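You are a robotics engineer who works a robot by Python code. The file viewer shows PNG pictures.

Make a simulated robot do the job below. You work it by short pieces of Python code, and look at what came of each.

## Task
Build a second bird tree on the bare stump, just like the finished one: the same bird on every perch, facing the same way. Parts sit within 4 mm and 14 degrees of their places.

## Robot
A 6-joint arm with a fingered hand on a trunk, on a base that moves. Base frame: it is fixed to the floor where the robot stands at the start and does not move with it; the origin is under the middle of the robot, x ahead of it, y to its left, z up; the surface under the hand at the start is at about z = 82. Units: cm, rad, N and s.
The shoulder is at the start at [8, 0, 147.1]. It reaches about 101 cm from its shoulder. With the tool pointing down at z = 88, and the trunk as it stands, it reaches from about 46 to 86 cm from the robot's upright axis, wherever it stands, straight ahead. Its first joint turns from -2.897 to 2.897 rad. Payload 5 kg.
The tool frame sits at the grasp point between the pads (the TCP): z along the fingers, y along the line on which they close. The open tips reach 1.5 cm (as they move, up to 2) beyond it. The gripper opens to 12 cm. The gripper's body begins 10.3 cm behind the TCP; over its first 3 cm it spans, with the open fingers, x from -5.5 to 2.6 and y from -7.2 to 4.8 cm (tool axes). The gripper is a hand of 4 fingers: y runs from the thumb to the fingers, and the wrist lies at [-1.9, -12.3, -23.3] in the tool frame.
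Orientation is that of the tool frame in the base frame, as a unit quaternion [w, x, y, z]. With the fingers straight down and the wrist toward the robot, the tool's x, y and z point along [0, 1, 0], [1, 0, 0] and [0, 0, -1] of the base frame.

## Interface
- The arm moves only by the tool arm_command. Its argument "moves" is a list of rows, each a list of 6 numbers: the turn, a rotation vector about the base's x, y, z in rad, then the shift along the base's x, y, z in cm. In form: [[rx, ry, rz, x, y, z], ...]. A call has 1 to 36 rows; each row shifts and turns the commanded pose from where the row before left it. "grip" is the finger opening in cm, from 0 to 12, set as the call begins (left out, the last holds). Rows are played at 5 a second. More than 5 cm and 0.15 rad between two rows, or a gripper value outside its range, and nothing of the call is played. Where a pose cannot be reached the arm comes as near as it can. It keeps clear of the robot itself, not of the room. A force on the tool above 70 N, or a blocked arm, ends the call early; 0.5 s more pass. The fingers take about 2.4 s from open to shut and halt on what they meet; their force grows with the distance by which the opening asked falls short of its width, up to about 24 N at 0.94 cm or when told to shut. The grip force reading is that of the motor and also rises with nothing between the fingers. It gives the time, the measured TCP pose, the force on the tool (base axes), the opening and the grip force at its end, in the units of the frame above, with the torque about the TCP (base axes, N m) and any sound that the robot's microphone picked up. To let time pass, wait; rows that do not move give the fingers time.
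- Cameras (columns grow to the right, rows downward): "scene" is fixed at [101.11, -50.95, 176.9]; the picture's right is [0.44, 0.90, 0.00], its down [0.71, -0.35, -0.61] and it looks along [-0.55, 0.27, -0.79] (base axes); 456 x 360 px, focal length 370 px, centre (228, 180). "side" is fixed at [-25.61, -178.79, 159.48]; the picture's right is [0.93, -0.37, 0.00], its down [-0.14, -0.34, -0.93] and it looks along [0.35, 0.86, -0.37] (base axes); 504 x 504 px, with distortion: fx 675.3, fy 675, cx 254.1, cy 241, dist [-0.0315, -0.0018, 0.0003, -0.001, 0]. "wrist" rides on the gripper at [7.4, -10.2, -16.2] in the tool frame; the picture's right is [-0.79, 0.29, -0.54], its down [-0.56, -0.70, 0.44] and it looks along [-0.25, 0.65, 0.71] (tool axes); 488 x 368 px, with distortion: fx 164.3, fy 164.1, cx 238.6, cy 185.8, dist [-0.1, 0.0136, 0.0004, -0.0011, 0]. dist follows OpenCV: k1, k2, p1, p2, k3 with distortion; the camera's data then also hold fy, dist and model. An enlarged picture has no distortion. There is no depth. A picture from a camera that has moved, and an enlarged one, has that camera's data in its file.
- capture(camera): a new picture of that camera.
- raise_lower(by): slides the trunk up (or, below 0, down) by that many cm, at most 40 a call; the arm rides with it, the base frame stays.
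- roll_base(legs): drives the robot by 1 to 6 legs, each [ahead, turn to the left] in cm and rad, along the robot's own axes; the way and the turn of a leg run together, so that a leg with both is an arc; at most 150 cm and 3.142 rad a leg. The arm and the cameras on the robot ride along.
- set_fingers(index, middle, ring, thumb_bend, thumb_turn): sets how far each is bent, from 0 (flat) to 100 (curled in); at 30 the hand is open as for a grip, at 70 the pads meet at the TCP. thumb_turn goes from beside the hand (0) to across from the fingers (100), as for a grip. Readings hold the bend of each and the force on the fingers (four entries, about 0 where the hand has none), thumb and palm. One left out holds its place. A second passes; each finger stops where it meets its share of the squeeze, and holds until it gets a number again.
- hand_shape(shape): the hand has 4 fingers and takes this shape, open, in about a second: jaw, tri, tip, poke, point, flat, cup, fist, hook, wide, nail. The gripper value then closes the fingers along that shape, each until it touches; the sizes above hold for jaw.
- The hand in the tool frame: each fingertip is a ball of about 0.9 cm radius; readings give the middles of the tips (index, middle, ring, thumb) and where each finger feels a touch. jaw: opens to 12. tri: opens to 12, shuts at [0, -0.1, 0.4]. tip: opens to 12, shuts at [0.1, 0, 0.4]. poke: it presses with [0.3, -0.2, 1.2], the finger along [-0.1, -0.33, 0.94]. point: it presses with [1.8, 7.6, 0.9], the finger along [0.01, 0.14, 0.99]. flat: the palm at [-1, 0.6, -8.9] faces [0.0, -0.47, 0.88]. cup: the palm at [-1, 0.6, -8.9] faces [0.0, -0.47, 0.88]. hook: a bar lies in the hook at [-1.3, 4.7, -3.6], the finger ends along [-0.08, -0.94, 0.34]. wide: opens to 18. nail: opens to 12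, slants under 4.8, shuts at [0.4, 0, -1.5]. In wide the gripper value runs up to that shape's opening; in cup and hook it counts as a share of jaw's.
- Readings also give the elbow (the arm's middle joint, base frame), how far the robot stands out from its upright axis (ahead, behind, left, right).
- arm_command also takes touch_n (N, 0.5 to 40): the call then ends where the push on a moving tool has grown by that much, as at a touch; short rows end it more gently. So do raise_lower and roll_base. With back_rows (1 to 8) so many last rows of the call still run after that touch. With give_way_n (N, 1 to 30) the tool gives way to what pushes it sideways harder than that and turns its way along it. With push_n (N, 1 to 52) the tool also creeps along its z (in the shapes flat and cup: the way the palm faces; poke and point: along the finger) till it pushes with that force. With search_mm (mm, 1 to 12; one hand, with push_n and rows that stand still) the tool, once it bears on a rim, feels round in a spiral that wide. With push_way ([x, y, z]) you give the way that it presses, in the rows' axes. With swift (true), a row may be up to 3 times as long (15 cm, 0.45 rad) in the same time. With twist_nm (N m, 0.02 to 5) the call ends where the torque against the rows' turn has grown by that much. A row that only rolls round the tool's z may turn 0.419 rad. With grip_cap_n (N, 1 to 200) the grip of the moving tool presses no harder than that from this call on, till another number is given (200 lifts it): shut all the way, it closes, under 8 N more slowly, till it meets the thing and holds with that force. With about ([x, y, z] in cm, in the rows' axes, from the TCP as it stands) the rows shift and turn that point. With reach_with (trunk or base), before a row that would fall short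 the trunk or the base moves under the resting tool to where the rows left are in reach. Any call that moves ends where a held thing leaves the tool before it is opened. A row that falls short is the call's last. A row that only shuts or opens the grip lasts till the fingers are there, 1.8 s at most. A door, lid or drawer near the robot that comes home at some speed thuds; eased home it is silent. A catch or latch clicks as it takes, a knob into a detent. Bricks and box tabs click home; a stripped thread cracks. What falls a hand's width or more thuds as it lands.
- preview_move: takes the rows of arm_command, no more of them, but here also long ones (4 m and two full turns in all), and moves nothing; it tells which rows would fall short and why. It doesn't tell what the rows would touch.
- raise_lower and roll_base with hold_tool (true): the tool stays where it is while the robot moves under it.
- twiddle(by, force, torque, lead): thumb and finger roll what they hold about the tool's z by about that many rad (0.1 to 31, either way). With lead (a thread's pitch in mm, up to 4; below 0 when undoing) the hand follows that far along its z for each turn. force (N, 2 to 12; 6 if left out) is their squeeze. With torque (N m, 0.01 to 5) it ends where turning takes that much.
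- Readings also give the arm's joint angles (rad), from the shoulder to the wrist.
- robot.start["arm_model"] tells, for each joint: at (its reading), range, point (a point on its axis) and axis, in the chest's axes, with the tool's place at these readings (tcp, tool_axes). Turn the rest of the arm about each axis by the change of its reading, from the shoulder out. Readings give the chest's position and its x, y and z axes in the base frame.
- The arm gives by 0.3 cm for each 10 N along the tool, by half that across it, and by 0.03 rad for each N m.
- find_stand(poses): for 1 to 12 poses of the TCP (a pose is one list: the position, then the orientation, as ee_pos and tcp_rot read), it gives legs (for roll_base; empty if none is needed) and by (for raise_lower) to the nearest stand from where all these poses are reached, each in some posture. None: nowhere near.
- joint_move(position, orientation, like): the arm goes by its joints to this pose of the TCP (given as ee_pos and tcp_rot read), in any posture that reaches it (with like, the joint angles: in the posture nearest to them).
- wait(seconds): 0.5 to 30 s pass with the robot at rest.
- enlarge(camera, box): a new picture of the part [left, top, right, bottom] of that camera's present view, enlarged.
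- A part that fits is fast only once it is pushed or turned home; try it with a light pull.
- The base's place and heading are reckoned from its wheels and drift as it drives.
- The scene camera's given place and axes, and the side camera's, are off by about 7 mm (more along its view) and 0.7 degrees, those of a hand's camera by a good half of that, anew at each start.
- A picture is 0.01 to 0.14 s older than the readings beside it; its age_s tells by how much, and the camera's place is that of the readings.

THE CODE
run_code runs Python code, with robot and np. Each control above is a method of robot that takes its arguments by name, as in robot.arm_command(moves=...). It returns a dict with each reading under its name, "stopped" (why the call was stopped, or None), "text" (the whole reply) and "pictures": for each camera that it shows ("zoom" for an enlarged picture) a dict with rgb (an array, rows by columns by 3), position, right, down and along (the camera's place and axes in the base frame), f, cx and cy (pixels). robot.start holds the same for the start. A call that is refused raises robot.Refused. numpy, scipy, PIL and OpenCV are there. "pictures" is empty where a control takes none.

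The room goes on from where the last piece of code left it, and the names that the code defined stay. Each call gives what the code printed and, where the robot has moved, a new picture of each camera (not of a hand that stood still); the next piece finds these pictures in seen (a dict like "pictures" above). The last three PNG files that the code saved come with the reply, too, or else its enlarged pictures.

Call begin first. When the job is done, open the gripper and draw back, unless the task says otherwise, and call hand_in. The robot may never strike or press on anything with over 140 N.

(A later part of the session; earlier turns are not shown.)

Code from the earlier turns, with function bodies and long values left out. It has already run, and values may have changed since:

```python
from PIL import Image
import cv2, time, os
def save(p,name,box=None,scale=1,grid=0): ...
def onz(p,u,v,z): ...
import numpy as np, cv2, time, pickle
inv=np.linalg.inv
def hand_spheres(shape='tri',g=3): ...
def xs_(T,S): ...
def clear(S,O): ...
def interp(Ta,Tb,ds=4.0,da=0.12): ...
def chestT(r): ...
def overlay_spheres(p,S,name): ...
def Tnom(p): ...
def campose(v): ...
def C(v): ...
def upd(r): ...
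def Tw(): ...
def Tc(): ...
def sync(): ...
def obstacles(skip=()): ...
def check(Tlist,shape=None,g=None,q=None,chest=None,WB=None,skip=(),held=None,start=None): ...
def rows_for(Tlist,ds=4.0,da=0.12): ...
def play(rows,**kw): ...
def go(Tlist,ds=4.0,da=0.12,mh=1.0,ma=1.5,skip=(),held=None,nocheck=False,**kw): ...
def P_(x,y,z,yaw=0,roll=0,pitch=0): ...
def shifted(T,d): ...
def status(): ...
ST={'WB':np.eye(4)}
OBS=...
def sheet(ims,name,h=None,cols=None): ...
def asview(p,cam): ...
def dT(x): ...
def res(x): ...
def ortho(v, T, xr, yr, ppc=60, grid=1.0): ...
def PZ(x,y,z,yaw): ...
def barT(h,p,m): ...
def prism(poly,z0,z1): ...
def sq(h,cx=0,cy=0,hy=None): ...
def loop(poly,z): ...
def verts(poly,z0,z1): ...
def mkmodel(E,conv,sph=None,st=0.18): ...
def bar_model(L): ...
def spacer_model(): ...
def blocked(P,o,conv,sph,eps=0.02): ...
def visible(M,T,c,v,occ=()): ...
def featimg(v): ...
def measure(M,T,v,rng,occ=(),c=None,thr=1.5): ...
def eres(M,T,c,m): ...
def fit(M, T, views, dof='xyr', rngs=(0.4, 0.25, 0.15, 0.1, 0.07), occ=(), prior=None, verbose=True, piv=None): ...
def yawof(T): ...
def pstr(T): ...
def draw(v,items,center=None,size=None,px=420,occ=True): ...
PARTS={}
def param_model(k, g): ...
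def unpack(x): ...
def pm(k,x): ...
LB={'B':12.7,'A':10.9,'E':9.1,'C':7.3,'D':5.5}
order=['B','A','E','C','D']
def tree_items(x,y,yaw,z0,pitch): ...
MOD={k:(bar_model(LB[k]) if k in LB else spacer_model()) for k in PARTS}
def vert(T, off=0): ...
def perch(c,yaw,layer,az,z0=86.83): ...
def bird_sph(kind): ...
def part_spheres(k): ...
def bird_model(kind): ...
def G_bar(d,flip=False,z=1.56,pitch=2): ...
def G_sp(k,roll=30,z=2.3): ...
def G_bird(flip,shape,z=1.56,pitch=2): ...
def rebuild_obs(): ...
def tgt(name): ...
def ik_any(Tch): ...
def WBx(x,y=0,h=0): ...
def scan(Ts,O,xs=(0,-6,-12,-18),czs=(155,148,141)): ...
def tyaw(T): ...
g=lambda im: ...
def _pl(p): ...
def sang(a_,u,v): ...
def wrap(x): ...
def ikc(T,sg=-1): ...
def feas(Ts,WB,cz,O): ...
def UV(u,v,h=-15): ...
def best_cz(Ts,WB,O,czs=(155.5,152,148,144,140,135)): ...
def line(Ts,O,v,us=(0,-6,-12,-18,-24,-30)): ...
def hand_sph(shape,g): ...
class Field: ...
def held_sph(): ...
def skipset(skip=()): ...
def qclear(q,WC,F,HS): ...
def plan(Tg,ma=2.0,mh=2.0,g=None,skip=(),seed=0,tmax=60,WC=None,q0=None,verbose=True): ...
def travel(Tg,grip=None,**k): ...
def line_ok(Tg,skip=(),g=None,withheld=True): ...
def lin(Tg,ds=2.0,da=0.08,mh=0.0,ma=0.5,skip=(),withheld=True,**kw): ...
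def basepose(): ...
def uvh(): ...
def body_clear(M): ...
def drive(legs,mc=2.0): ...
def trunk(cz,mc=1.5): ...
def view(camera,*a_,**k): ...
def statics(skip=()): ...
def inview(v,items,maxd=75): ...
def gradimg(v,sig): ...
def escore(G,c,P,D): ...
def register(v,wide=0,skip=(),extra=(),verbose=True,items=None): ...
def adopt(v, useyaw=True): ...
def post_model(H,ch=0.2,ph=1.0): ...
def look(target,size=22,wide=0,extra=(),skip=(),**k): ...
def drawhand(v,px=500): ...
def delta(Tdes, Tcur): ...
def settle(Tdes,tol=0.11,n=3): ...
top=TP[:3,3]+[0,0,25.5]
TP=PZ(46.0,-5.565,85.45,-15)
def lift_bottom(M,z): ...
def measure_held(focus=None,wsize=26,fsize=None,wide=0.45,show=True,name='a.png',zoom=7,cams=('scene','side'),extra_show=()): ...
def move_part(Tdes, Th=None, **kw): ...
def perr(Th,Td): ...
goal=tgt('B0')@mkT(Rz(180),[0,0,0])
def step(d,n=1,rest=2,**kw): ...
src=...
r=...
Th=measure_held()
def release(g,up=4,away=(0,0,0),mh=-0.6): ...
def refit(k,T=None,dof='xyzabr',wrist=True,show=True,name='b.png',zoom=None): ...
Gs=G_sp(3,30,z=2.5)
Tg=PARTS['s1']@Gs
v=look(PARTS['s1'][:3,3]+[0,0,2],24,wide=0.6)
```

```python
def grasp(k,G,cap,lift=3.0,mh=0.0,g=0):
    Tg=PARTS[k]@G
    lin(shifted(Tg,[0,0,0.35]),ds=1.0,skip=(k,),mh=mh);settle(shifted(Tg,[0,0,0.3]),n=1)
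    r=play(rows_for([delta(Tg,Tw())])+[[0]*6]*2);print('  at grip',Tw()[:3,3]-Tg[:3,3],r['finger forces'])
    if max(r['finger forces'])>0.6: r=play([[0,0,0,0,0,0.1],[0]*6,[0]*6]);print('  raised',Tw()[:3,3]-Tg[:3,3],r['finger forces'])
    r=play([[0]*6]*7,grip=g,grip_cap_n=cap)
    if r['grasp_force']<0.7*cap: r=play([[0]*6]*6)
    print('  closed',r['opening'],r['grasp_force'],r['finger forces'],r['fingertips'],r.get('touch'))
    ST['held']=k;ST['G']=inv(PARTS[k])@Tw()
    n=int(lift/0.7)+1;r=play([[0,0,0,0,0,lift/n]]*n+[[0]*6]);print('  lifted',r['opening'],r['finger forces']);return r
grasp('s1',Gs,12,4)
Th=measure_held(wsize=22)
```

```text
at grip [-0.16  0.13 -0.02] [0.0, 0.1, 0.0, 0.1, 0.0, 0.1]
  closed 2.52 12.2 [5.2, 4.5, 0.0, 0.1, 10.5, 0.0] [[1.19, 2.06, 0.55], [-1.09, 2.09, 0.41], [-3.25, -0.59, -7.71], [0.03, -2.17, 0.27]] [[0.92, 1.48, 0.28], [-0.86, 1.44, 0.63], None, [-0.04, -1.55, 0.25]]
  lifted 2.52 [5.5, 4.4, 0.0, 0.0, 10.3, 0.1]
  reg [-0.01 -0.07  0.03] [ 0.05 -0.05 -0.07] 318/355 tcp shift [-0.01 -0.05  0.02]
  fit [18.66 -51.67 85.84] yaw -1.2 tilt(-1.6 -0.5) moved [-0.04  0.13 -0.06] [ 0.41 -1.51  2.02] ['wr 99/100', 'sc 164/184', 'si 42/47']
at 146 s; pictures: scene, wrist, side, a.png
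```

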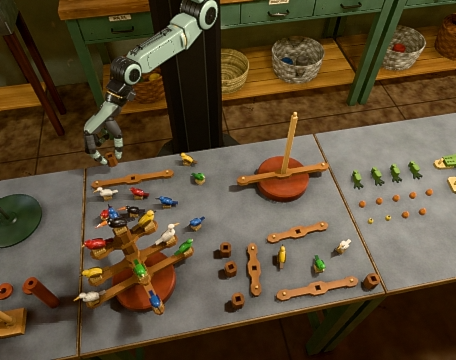

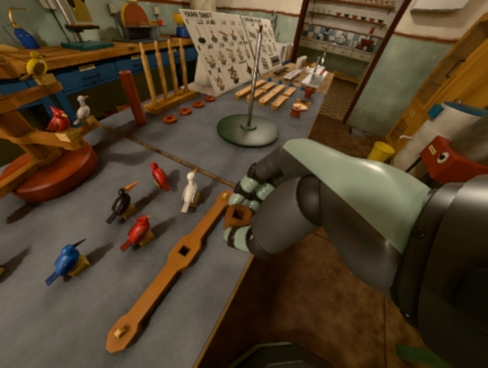

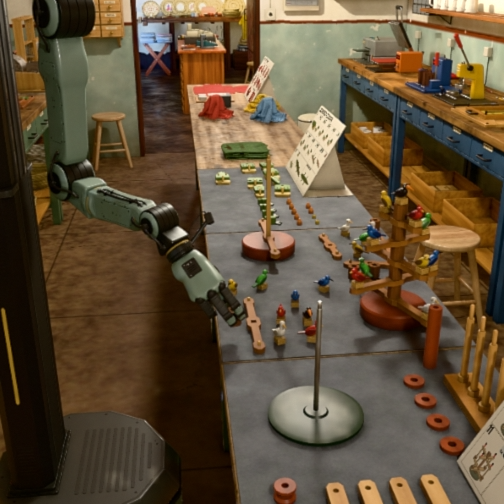

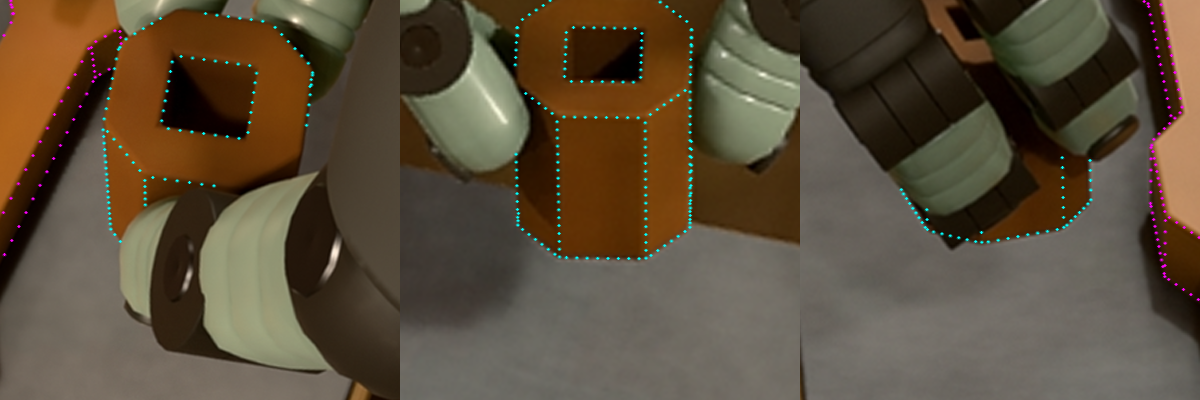

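```python
def sym_goal(T,n,want):
    c=[T@PZ(0,0,0,360/n*j) for j in range(n)]
    return min(c,key=lambda g_:abs(wrap(np.radians(tyaw(g_@ST['G'])-want))))
def atz(T,z):
    T=T.copy();T[2,3]=z;return T
def hover_post(goal,mh=2.5):
    Tg=atz(goal,113.6)@ST['G'];travel(Tg,mh=mh);settle(Tg,n=1)
    Th=measure_held(top+[0,0,1.5],wide=0.6,show=False);adopt(ST['vv'][0],False);perr(Th,goal)
    move_part(atz(goal,111.9));Th=measure_held(top+[0,0,1.0]);perr(Th,goal);return Th
goal=sym_goal(tgt('S0'),4,-14)
Th=hover_post(goal)
print(line_ok(goal@ST['G'],withheld=False))
```

```text
plan ends: arm 14.2 19.3 hand 3.9 2.0 self 0.4 9.3
  path nodes 3 rows 29 min clear [15.72  2.03]
  reg [ 0.35 -0.11 -0.06] [ 0.02  0.04 -0.02] 660/1187 tcp shift [ 0.33 -0.1  -0.07]
  fit [46.31 -5.77 113.67] yaw 72.4 tilt(1.7 0.5) moved [-0.15 -0.19  0.16] [-0.74  1.68 -2.44] ['wr 106/107', 'sc 23/28', 'si 47/99']
  part-goal [ 0.31 -0.2  26.82] rot [-0.49  1.66 -2.59]
  reg [-0.07 -0.03  0.08] [0.04 0.1  0.  ] 702/1069 tcp shift [-0.1  -0.02  0.06]
  fit [45.71 -5.63 111.87] yaw 76.6 tilt(-0.6 0.1) moved [ 0.19  0.06 -0.23] [ 0.11 -0.52  1.69] ['wr 93/95', 'sc 15/22', 'si 55/105']
  part-goal [-0.29 -0.06 25.02] rot [-0.14 -0.59  1.64]
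[8.69 0.25 5.66 0.39]
at 155 s; pictures: scene, wrist, side, a.png
```

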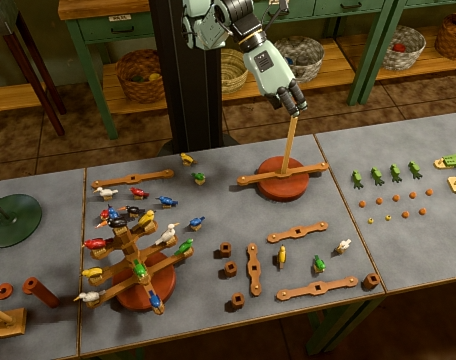

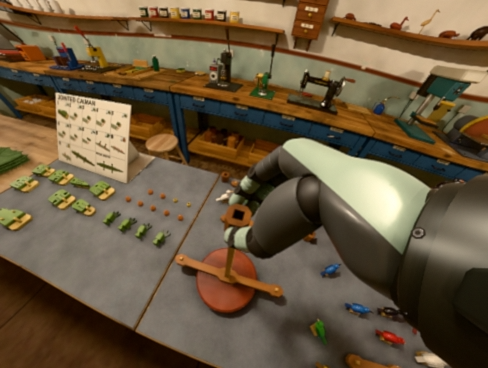

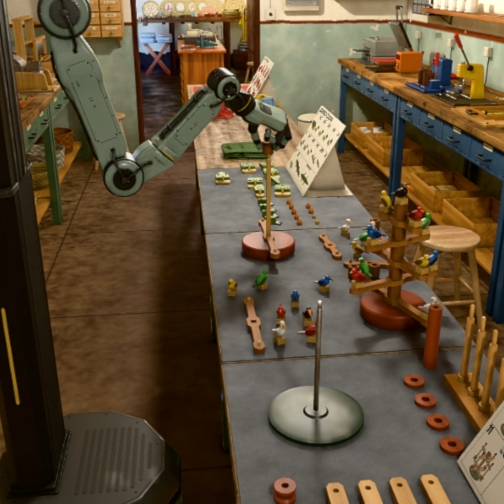

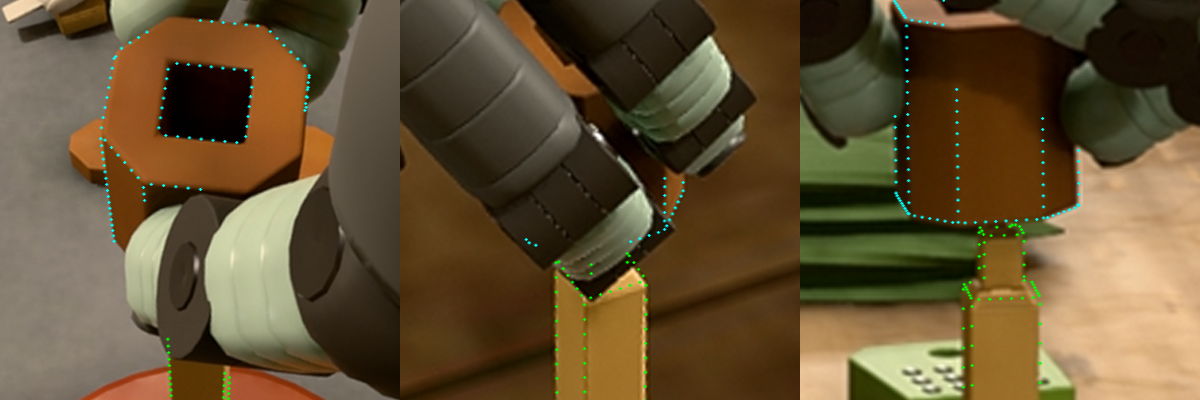

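```python
src=open('lib9.py').read()
src=src[src.index('def measure_held'):].replace("ST['Thc']=Tc().copy()","ST['Thc']=ST['Tc'].copy();ST['Tt']=vw['Tt']").replace("Tg=Tdes@inv(Th)@ST['Thc'];","Tn=Tdes@inv(Th)@ST['Tt'];T_=ST['WB']@ST['Thc'];Tg=mkT(Tn[:3,:3]@ST['Tt'][:3,:3].T@T_[:3,:3],T_[:3,3]+Tn[:3,3]-ST['Tt'][:3,3]);")
open('lib9b.py','w').write(src);exec(src)
ST['Thc']=ST['Tc'].copy();ST['Tt']=ST['vv'][0]['Tt']
H=hand_sph('tri',2.5);Hw=xs_(goal@ST['G'],H);d=np.linalg.norm(Hw[:,:2]-TP[:2,3],axis=1)-Hw[:,3]
for i in np.argsort(d)[:6]: print(H[i],d[i].round(2))
move_part(atz(goal,111.6));Th=measure_held(top+[0,0,1.0]);perr(Th,goal)
```

```text
[-1.1   2.2   0.5   0.93] 1.35
[1.08 2.2  0.5  0.93] 1.35
[ 0.   -2.2   0.35  0.95] 1.38
[1.08 2.44 0.18 0.93] 1.51
[ 0.   -2.38 -0.04  0.95] 1.58
[-1.1   2.44  0.18  0.93] 1.62
  reg [-0.01 -0.03  0.04] [ 0.11 -0.07 -0.07] 765/1136 tcp shift [ 0.01 -0.01  0.05]
  fit [45.96 -5.54 111.47] yaw 75.4 tilt(-1.4 -0.3) moved [-0.16  0.09  0.  ] [ 0.1  -1.11  0.36] ['wr 93/94', 'sc 11/16', 'si 69/96']
  part-goal [-0.04  0.03 24.62] rot [ 0.25 -1.43  0.44]
at 155 s; pictures: scene, wrist, side, a.png
```

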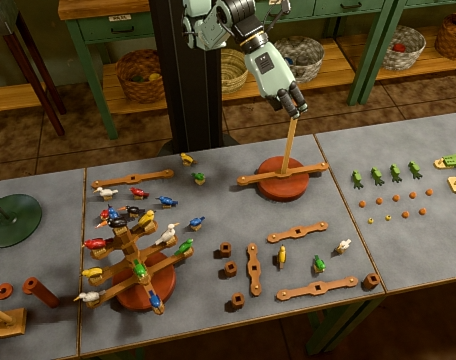

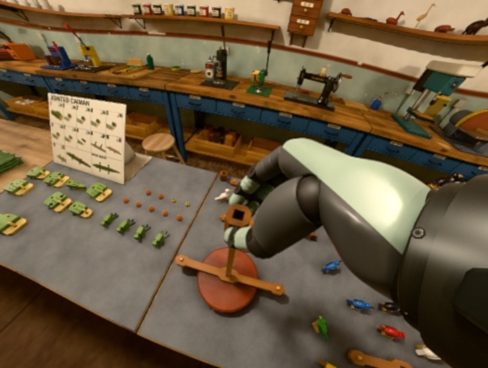

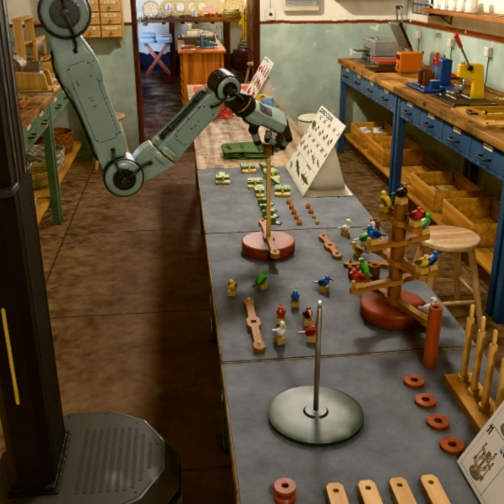

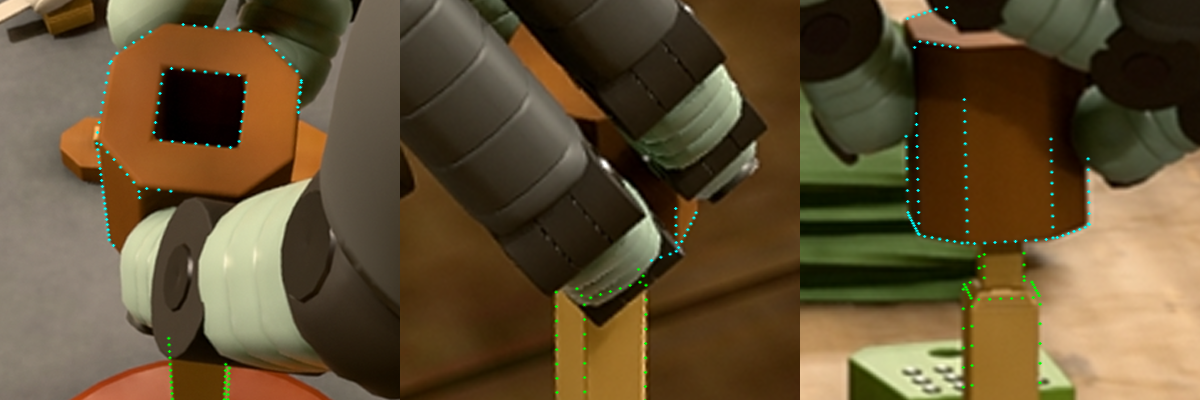

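```python
def thread_on(goal,zend=109.3):
    move_part(atz(goal,110.85),ds=0.3,rest=1);z=110.85
    while z>zend:
        r=step([0,0,-0.25],1,3);z-=0.25
        if r['mean force'][2]>1.6: print('  blocked');return False
    return True
def slide(dz,seg_=3.0,tn=3):
    n=int(np.ceil(dz/seg_))
    for i in range(n):
        r=step([0,0,-dz/n],int(dz/n/0.45)+1,2,touch_n=tn)
        if r['stopped']: return False
    return True
ok=thread_on(goal)
if ok: ok=slide(6)
Th=measure_held();perr(Th,goal)
```

```text
part [ 45.94  -5.45 110.7 ] F [-0.12, 0.01, -0.35] tq [0.0, 0.0, -0.02] ff [6.4, 5.1, 0.0, 10.9] op 2.3
  part [ 45.89  -5.58 110.29] F [0.03, 0.05, -0.29] tq [0.0, 0.0, 0.01] ff [6.4, 5.1, 0.0, 10.9] op 2.3
  part [ 45.92  -5.61 110.09] F [-0.6, -0.03, -0.08] tq [0.01, 0.03, -0.01] ff [6.6, 4.7, 0.0, 10.8] op 2.31
  part [ 45.85  -5.67 109.75] F [-0.71, -0.16, 0.48] tq [-0.03, 0.0, 0.01] ff [7.0, 4.6, 0.0, 11.5] op 2.31
  part [ 46.05  -5.44 109.69] F [-1.46, -0.34, 0.48] tq [0.02, 0.01, 0.03] ff [6.3, 4.8, 0.0, 11.6] op 2.32
  part [ 45.94  -5.57 109.34] F [-2.0, 0.0, 0.82] tq [-0.01, 0.11, 0.03] ff [5.9, 4.1, 0.0, 12.0] op 2.32
  part [ 45.97  -5.57 109.03] F [-0.88, 0.41, -0.25] tq [-0.02, 0.06, -0.01] ff [6.2, 4.4, 0.1, 11.4] op 2.32
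  part [ 45.94  -5.43 106.04] F [-0.41, -0.13, 0.04] tq [0.02, -0.03, 0.0] ff [6.5, 5.0, 0.0, 10.8] op 2.35
!! ["stopped in row 9: the force on the tool changed by as much as was asked; the commanded pose now lies on the row's line, as far along as the tool got"]
stopped: stopped in row 9: the force on the tool changed by as much as was asked; the commanded pose now lies on the row's line, as far along as the tool got dev 0.27
  part [ 46.04  -5.47 103.08] F [-2.13, 0.11, 0.39] tq [-0.01, 0.04, 0.05] ff [6.3, 4.8, 0.0, 11.2] op 2.36
  reg [-0.04 -0.01  0.07] [ 0.05 -0.04 -0.05] 784/1137 tcp shift [-0.03 -0.01  0.07]
  fit [46.04 -5.58 103.23] yaw 74.6 tilt(0.4 -0.1) moved [ 0.02 -0.1   0.09] [ 0.23  0.02 -0.41] ['wr 69/75', 'sc 4/7', 'si 78/96']
  part-goal [ 0.04 -0.01 16.38] rot [ 0.12  0.4  -0.45]
at 168 s; pictures: scene, wrist, side, a.png
```

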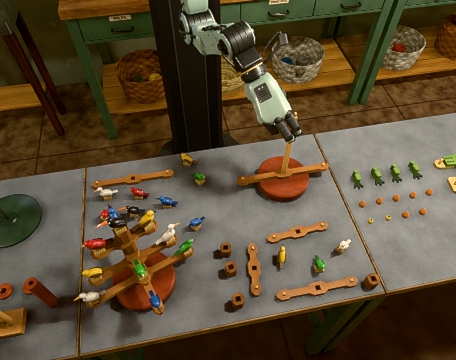

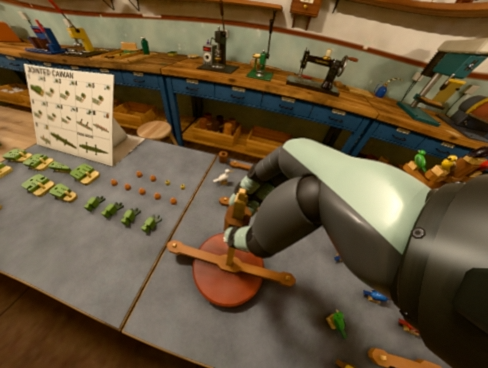

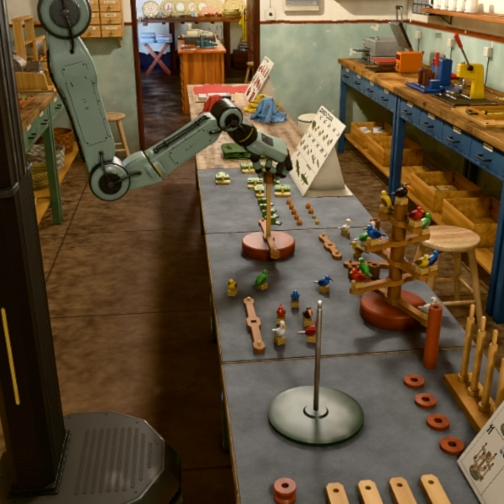

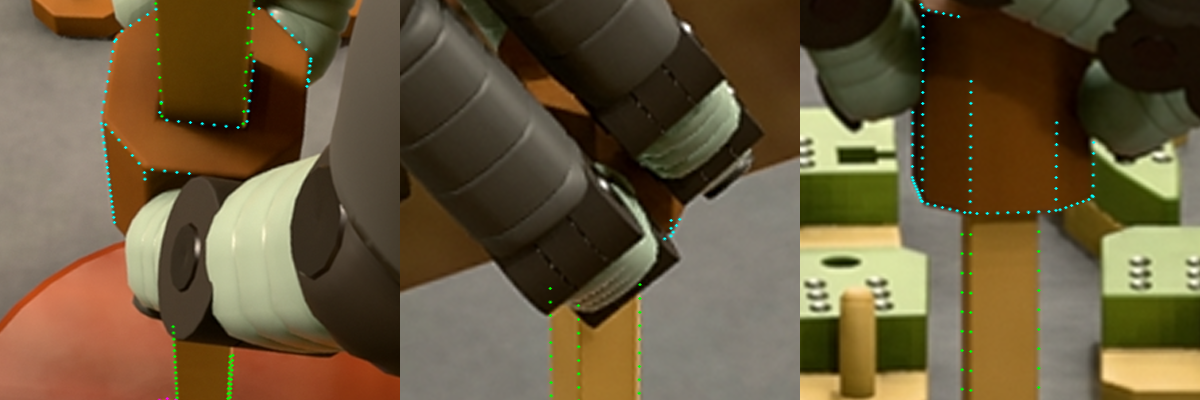

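```python
def zpart(): return (Tw()@inv(ST['G']))[2,3]
def lat():
    F=np.array(ST['r'].get('mean force',ST['r']['contact_force']));F[2]=0
    return ST['WB'][:3,:3]@np.clip(F*0.03,-0.12,0.12)*(np.linalg.norm(F)>0.7)
def slide_to(z,seg_=2.5,tn=4):
    for i in range(25):
        dz=zpart()-z
        if dz<0.2: return True
        d=min(dz,seg_);r=step(lat()+[0,0,-d],int(d/0.45)+1,2,touch_n=tn)
        if r['stopped']:
            r=step(lat(),1,3)
            if r['mean force'][2]>2.0: print('  blocked');return False
    return False
def touch_down(n=8,dz=0.17,thr=1.0):
    for i in range(n):
        r=step(lat()+[0,0,-dz],1,3)
        if r['mean force'][2]>thr: return True
    return False
if slide_to(goal[2,3]+0.5): print(touch_down())
Th=measure_held();perr(Th,goal)
```

```text
part [ 45.97  -5.62 100.61] F [-0.45, -0.25, 0.18] tq [0.01, 0.0, -0.01] ff [6.7, 4.3, 0.0, 11.1] op 2.36
  part [46.08 -5.51 98.06] F [-1.16, -1.37, 0.44] tq [-0.07, 0.05, 0.01] ff [6.6, 5.0, 0.0, 11.1] op 2.36
  part [45.89 -5.64 95.5 ] F [0.01, -0.83, -0.04] tq [-0.01, -0.02, 0.01] ff [7.2, 4.5, 0.0, 11.2] op 2.42
  part [45.84 -5.69 93.02] F [-0.23, 0.23, 0.06] tq [-0.02, -0.01, 0.0] ff [7.2, 4.1, 0.0, 11.1] op 2.42
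  part [45.95 -5.66 90.51] F [0.16, 0.19, -0.48] tq [-0.03, -0.02, 0.0] ff [7.3, 4.2, 0.0, 10.9] op 2.42
  part [46.   -5.73 88.1 ] F [0.53, -0.08, -0.28] tq [-0.04, -0.01, -0.01] ff [7.3, 4.1, 0.0, 10.9] op 2.42
  part [46.04 -5.66 87.32] F [0.18, -0.15, -0.15] tq [0.01, 0.01, -0.01] ff [7.2, 4.2, 0.0, 10.9] op 2.42
  part [46.03 -5.61 87.2 ] F [-0.26, 0.0, 0.31] tq [-0.02, 0.01, 0.01] ff [7.3, 4.2, 0.1, 11.0] op 2.42
  part [46.   -5.68 87.  ] F [0.37, -0.14, 0.38] tq [-0.04, 0.0, 0.02] ff [7.4, 4.1, 0.0, 11.0] op 2.42
  part [45.98 -5.65 86.88] F [-0.09, 0.04, 0.18] tq [-0.02, 0.01, 0.01] ff [7.3, 4.1, 0.0, 10.9] op 2.42
  part [45.99 -5.64 86.84] F [-0.08, 0.91, 2.12] tq [-0.03, -0.02, -0.02] ff [7.1, 4.1, 0.1, 10.8] op 2.45
True
  reg [-0.07 -0.23  0.02] [ 0.1  -0.07 -0.05] 385/462 tcp shift [-0.05 -0.21  0.03]
  fit [46.02 -5.57 86.82] yaw 75.4 tilt(-0.0 -0.4) moved [ 0.08  0.27 -0.05] [ 0.15 -0.31  0.87] ['wr 68/75', 'sc 10/11', 'si 68/100']
  part-goal [ 0.02 -0.01 -0.03] rot [ 0.39 -0.03  0.42]
at 183 s; pictures: scene, wrist, side, a.png
```

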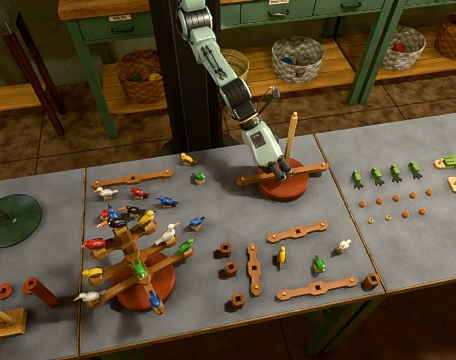

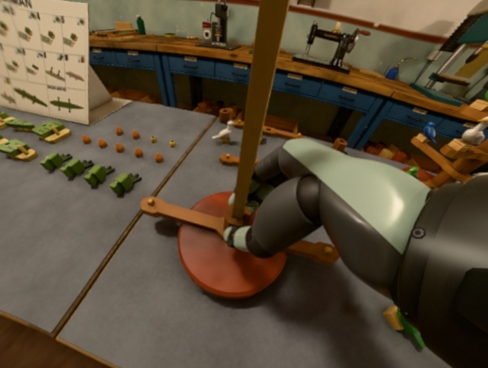

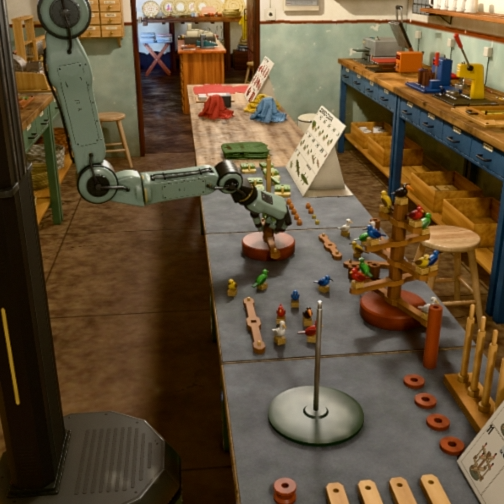

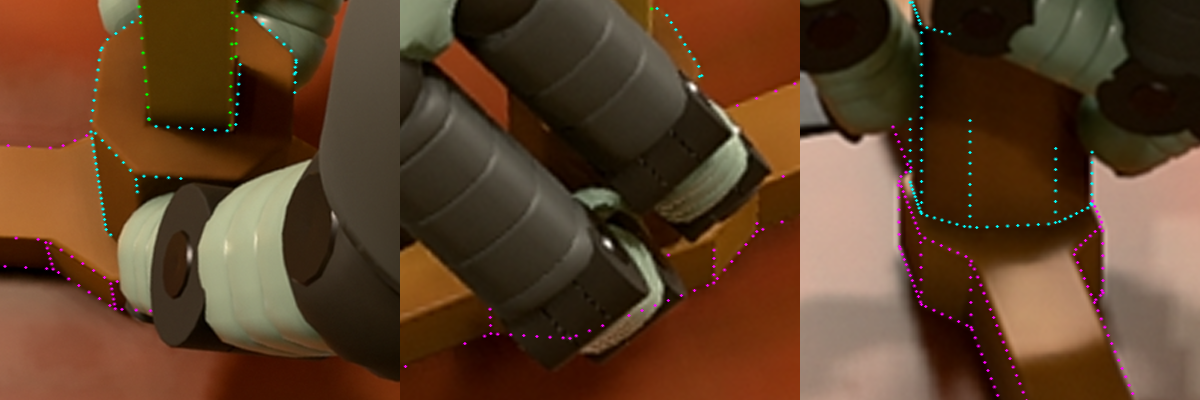

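```python
step([0,0,0.06],1,0)
release(4.8,1.0,-Tc()[:3,2]*6)
def approach(k,G,g,shape,h=5.5,size=24,wide=0.6,mh=2.0):
    Tg=shifted(PARTS[k]@G,[0,0,h])
    if ST['r']['shape']!=shape:
        travel(shifted(Tg,[0,0,7]),mh=mh);upd(robot.hand_shape(shape=shape));play([[0]*6]*6,grip=g);lin(Tg,mh=0.3)
    else: travel(Tg,grip=g,mh=mh)
    v=look(PARTS[k][:3,3]+[0,0,1],size,wide=wide);adopt(v,False);settle(Tg,n=1)
    print('  descent clearance (arm, hand, self, joint)',line_ok(PARTS[k]@G,skip=(k,)),'to part',clear(xs_(PARTS[k]@G,hand_sph(shape,g)),OBS[k]).round(2))
    Image.fromarray(draw(v,inview(v,statics()),px=480)).save('b.png');return v
Gg=G_bird(0,'tri',z=1.70,pitch=0)
v=approach('green1',Gg,3.8,'tri')
```

```text
part [46.06 -5.37 86.81] F [0.5, 1.4, 0.6] tq [-0.04, -0.04, -0.04] ff [7.3, 4.1, 0.0, 10.5] op 2.45
  released: opening 4.77 ff [0.0, 0.0, 0.1, 0.0, 0.0, 0.1]
  plan ends: arm 10.6 15.9 hand 2.2 2.6 self 5.8 5.2
  path nodes 3 rows 18 min clear [11.62  2.6 ]
  reg [-0.28  0.01  0.03] [-0.01  0.02  0.49] 117/213 tcp shift [-0.18 -0.02  0.03]
  true-cmd [-0.39 -0.18  0.04] [-0.03  0.14  0.46]
  descent clearance (arm, hand, self, joint) [12.13  2.33  5.29  0.67] to part 0.86
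at 192 s; pictures: scene, wrist, side, b.png
```

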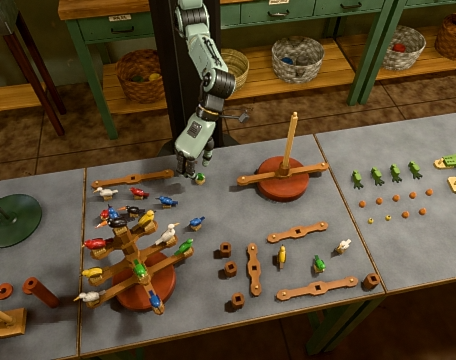

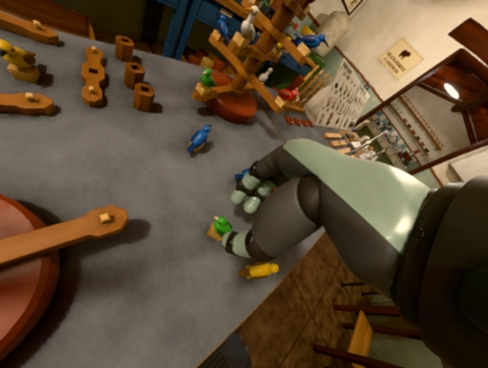

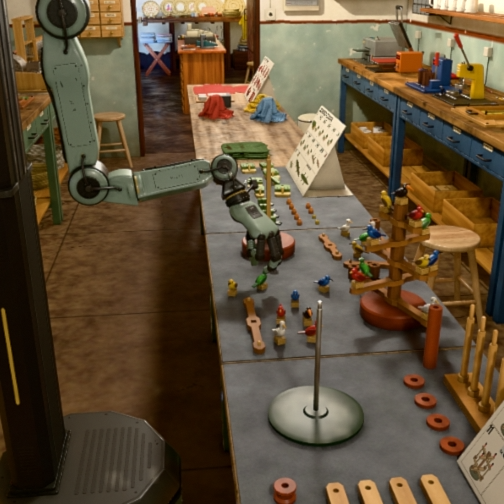

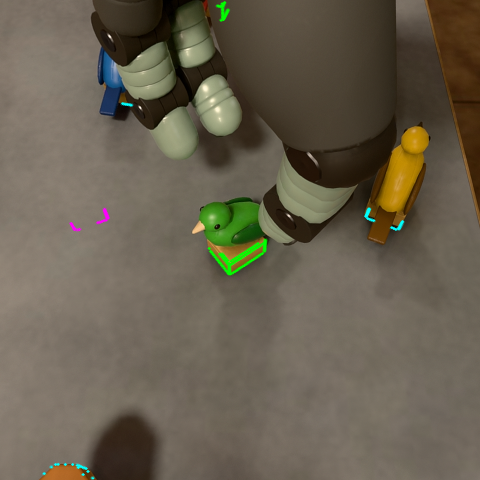

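```python
VS2=view('scene',[52,-30,84],(84,56));VD4=view('side',[47,-28,86],(66,34))
old=dict(PARTS)
Image.fromarray(draw(VS2,statics(),px=1000,occ=False)).save('a.png')
save(VD4,'b.png',grid=100)
print(sorted(os.listdir('.'))[-10:],len(os.listdir('.')))
```

```text
['lib6.py', 'lib7.py', 'lib8.py', 'lib9.py', 'lib9b.py', 'now.json', 'pics', 'printed.txt', 'scene.png', 'side.png'] 22
at 192 s; pictures: a.png, b.png
```

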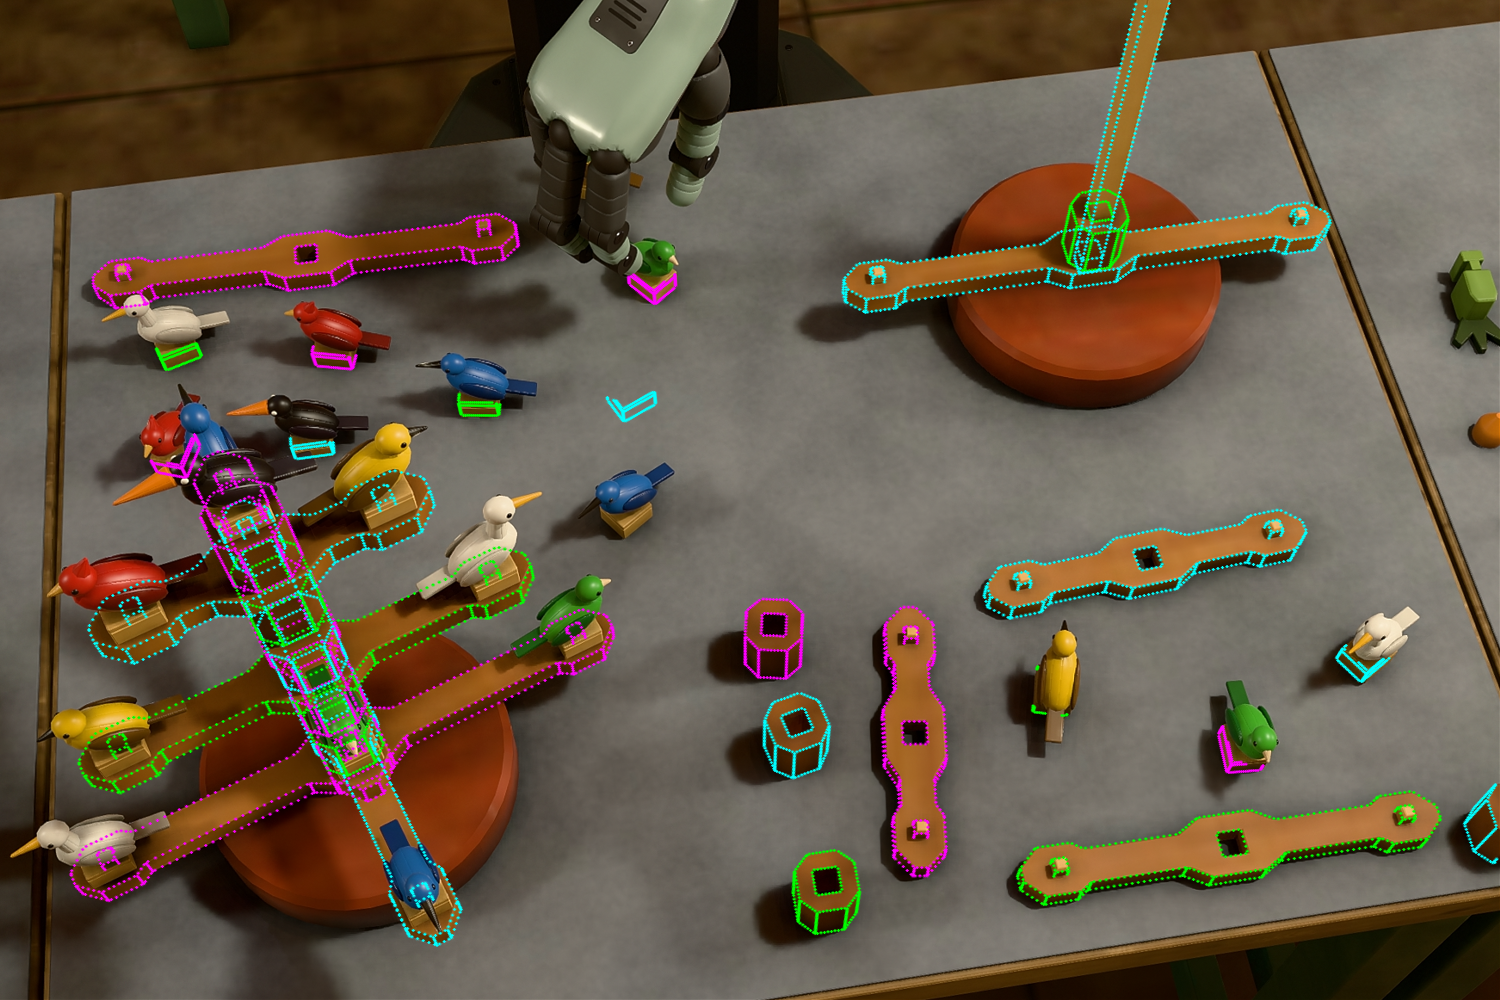

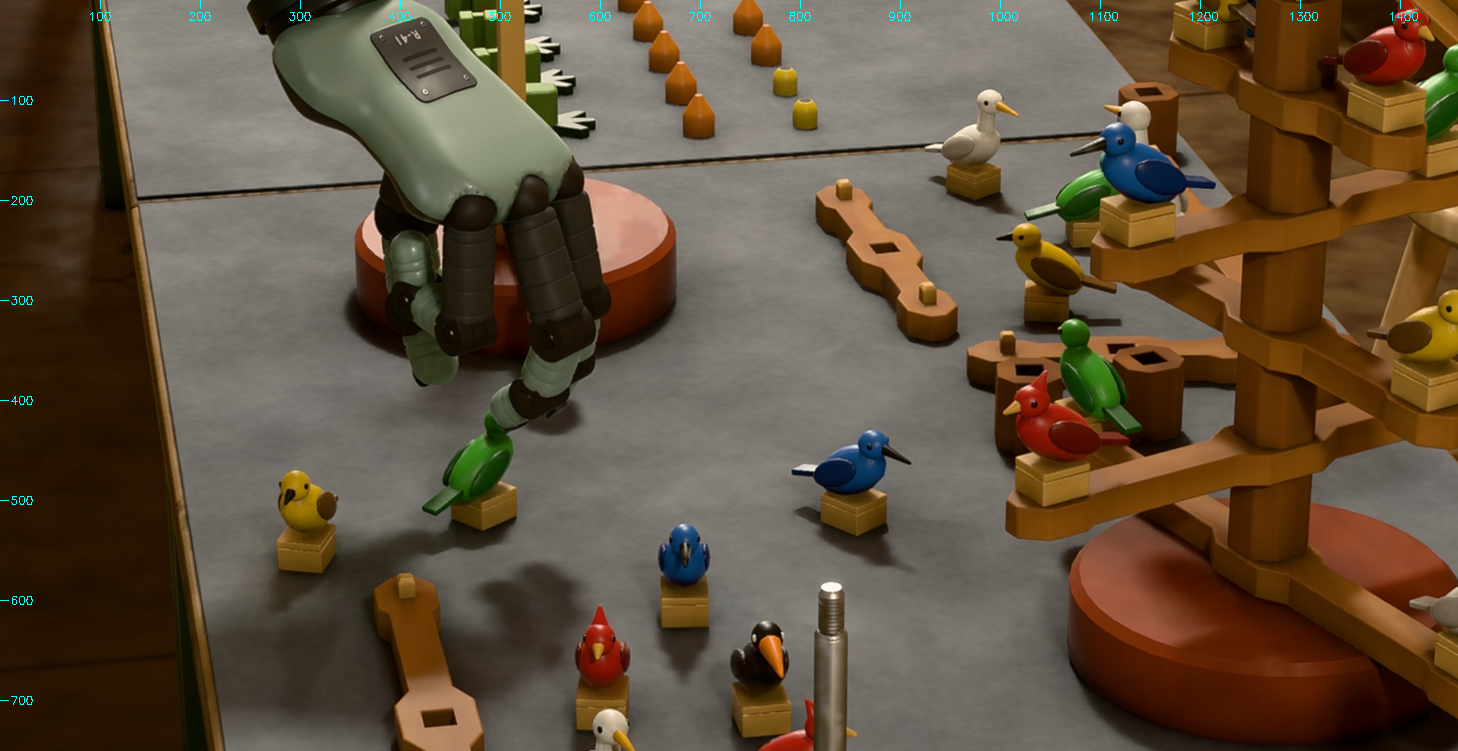

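```python
k_=VS2['rgb'].shape[0]/1000
p=onz(C(VS2),624*k_,538*k_,81.85);print(p)
T=PZ(0,0,81.82,-74);T[:2,3]=p[:2]-(T[:3,:3]@[1.1,0.9,0])[:2]
PARTS['blue2']=fit(MOD['blue2'],T,[VS2,VD4],dof='xyr',rngs=(0.4,0.25,0.15,0.1,0.07));rebuild_obs()
sheet([draw(v_,[(MOD['blue2'],PARTS['blue2'])],PARTS['blue2'][:3,3]+[0,0,1.5],6,250) for v_ in(VS2,VD4)],'b.png')
PARTS['green1']=fit(MOD['green1'],PARTS['green1'],[v,VS2,VD4],dof='xyr',rngs=(0.15,0.1,0.07))
grasp('green1',Gg,8,3)
Th=measure_held(wsize=22)
```

```text
[ 50.31 -37.02  81.85]
  fit [49.08 -36.33 81.82] yaw -69.0 tilt(0.0 0.0) moved [-0.06 -0.12  0.  ] [0.   0.   4.99] ['sc 94/108', 'si 111/139']
  fit [34.61 -28.87 81.82] yaw 22.6 tilt(0.0 0.0) moved [0.01 0.02 0.  ] [ 0.    0.   -0.54] ['wr 89/102', 'sc 82/119', 'si 104/112']
  at grip [0.23 0.05 0.15] [0.1, 0.0, 0.1, 0.0, 0.0, 0.1]
  closed 1.59 8.0 [4.5, 3.2, 0.1, 0.0, 7.6, 0.1] [[1.06, 1.49, 0.45], [-1.23, 1.55, 0.48], [-3.29, -0.66, -7.69], [-0.03, -1.95, 0.29]] [[1.0, 0.91, 0.44], [-1.17, 0.91, 0.43], None, [-0.06, -1.15, 0.26]]
  lifted 1.59 [4.5, 3.0, 0.0, 0.0, 7.6, 0.0]
  reg [ 0.2   0.01 -0.  ] [-0.   -0.   -0.08] 30/38 tcp shift [ 0.18  0.01 -0.  ]
  fit [34.48 -28.78 84.83] yaw 26.0 tilt(2.7 -1.0) moved [-0.14  0.06  0.18] [1.08 2.64 3.41] ['wr 44/56', 'sc 36/52', 'si 24/26']
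at 199 s; pictures: scene, wrist, side, b.png, a.png
```

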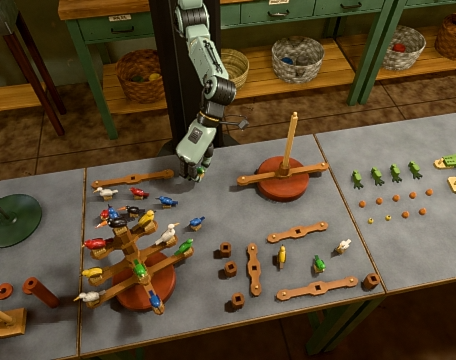

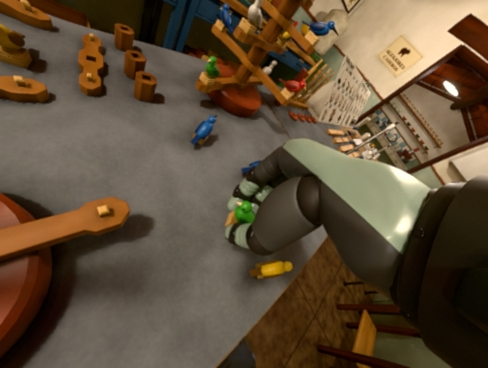

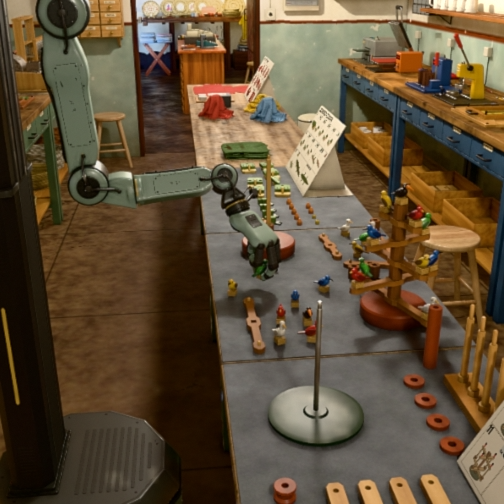

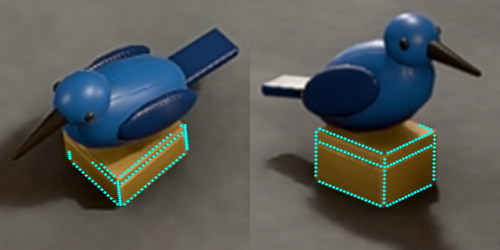

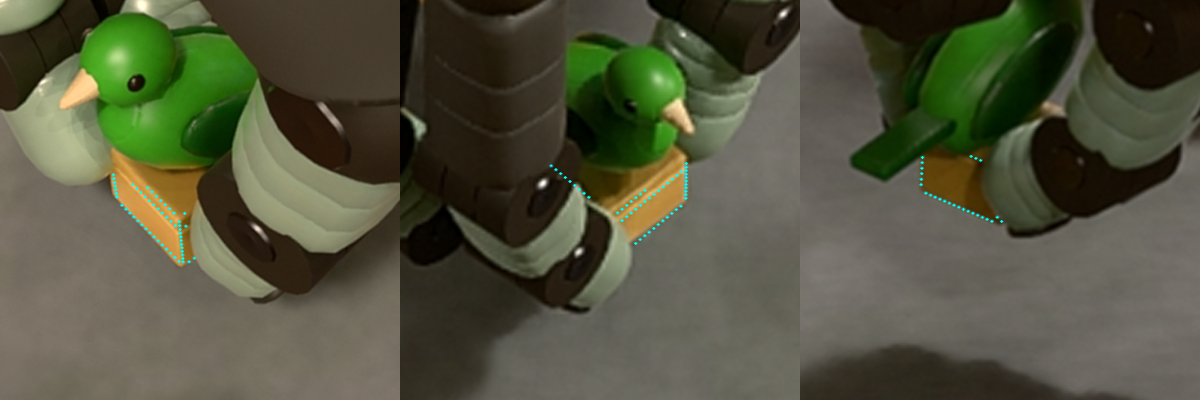

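```python
def perch_goal(layer,az):
    k=order[layer];want=tgt((layer,az))
    c=[PARTS[k]@PZ(0,0,1.4,a_)@PZ(LB[k],0,0,0) for a_ in(0,180)]
    return min(c,key=lambda T:np.linalg.norm(T[:3,3]-want[:3,3]))
def up(T,h): return T@PZ(0,0,h,0)
def hover_bird(goal,h0=4.0,mh=2.0,name='a.png'):
    Tg=up(goal,h0)@ST['G'];travel(Tg,mh=mh);settle(Tg,n=1)
    Th=measure_held(goal[:3,3]+[0,0,h0-1],wide=0.6,show=False);adopt(ST['vv'][0],False);perr(Th,goal)
    print('  seat clearance',line_ok(goal@ST['G'],withheld=False))
    move_part(up(goal,1.4));Th=measure_held(goal[:3,3]+[0,0,1.5],zoom=6,name=name);perr(Th,goal);return Th
lin(shifted(Tc(),[0,0,3]),mh=0)
goal=perch_goal(0,90);print(pstr(goal))
Th=hover_bird(goal)
```

```text
[49.09 6.71 86.82] yaw 75.9 tilt(-0.6 0.1)
  plan ends: arm 15.7 9.2 hand 6.1 3.1 self 5.3 8.8
  path nodes 4 rows 32 min clear [9.17 2.78]
  reg [ 0.18 -0.1   0.08] [ 0.11 -0.02 -0.03] 605/875 tcp shift [ 0.18 -0.08  0.06]
  fit [49.30 6.94 90.83] yaw 77.9 tilt(-3.6 -6.9) moved [-0.02  0.16 -0.  ] [ 6.69 -3.08  1.76] ['wr 31/52', '-', 'si 35/54']
  part-goal [0.22 0.23 4.01] rot [ 6.91 -3.14  1.91]
  seat clearance [9.51 0.29 8.97 0.81]
  reg [0.08 0.12 0.09] [ 0.14 -0.08 -0.07] 530/749 tcp shift [0.09 0.15 0.07]
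  fit [49.07 6.83 88.30] yaw 72.3 tilt(-2.9 -0.8) moved [0.02 0.01 0.01] [ 0.92 -2.37 -3.39] ['wr 51/66', '-', 'si 50/67']
  part-goal [-0.02  0.12  1.47] rot [ 0.97 -2.25 -3.66]
at 209 s; pictures: scene, wrist, side, a.png
```

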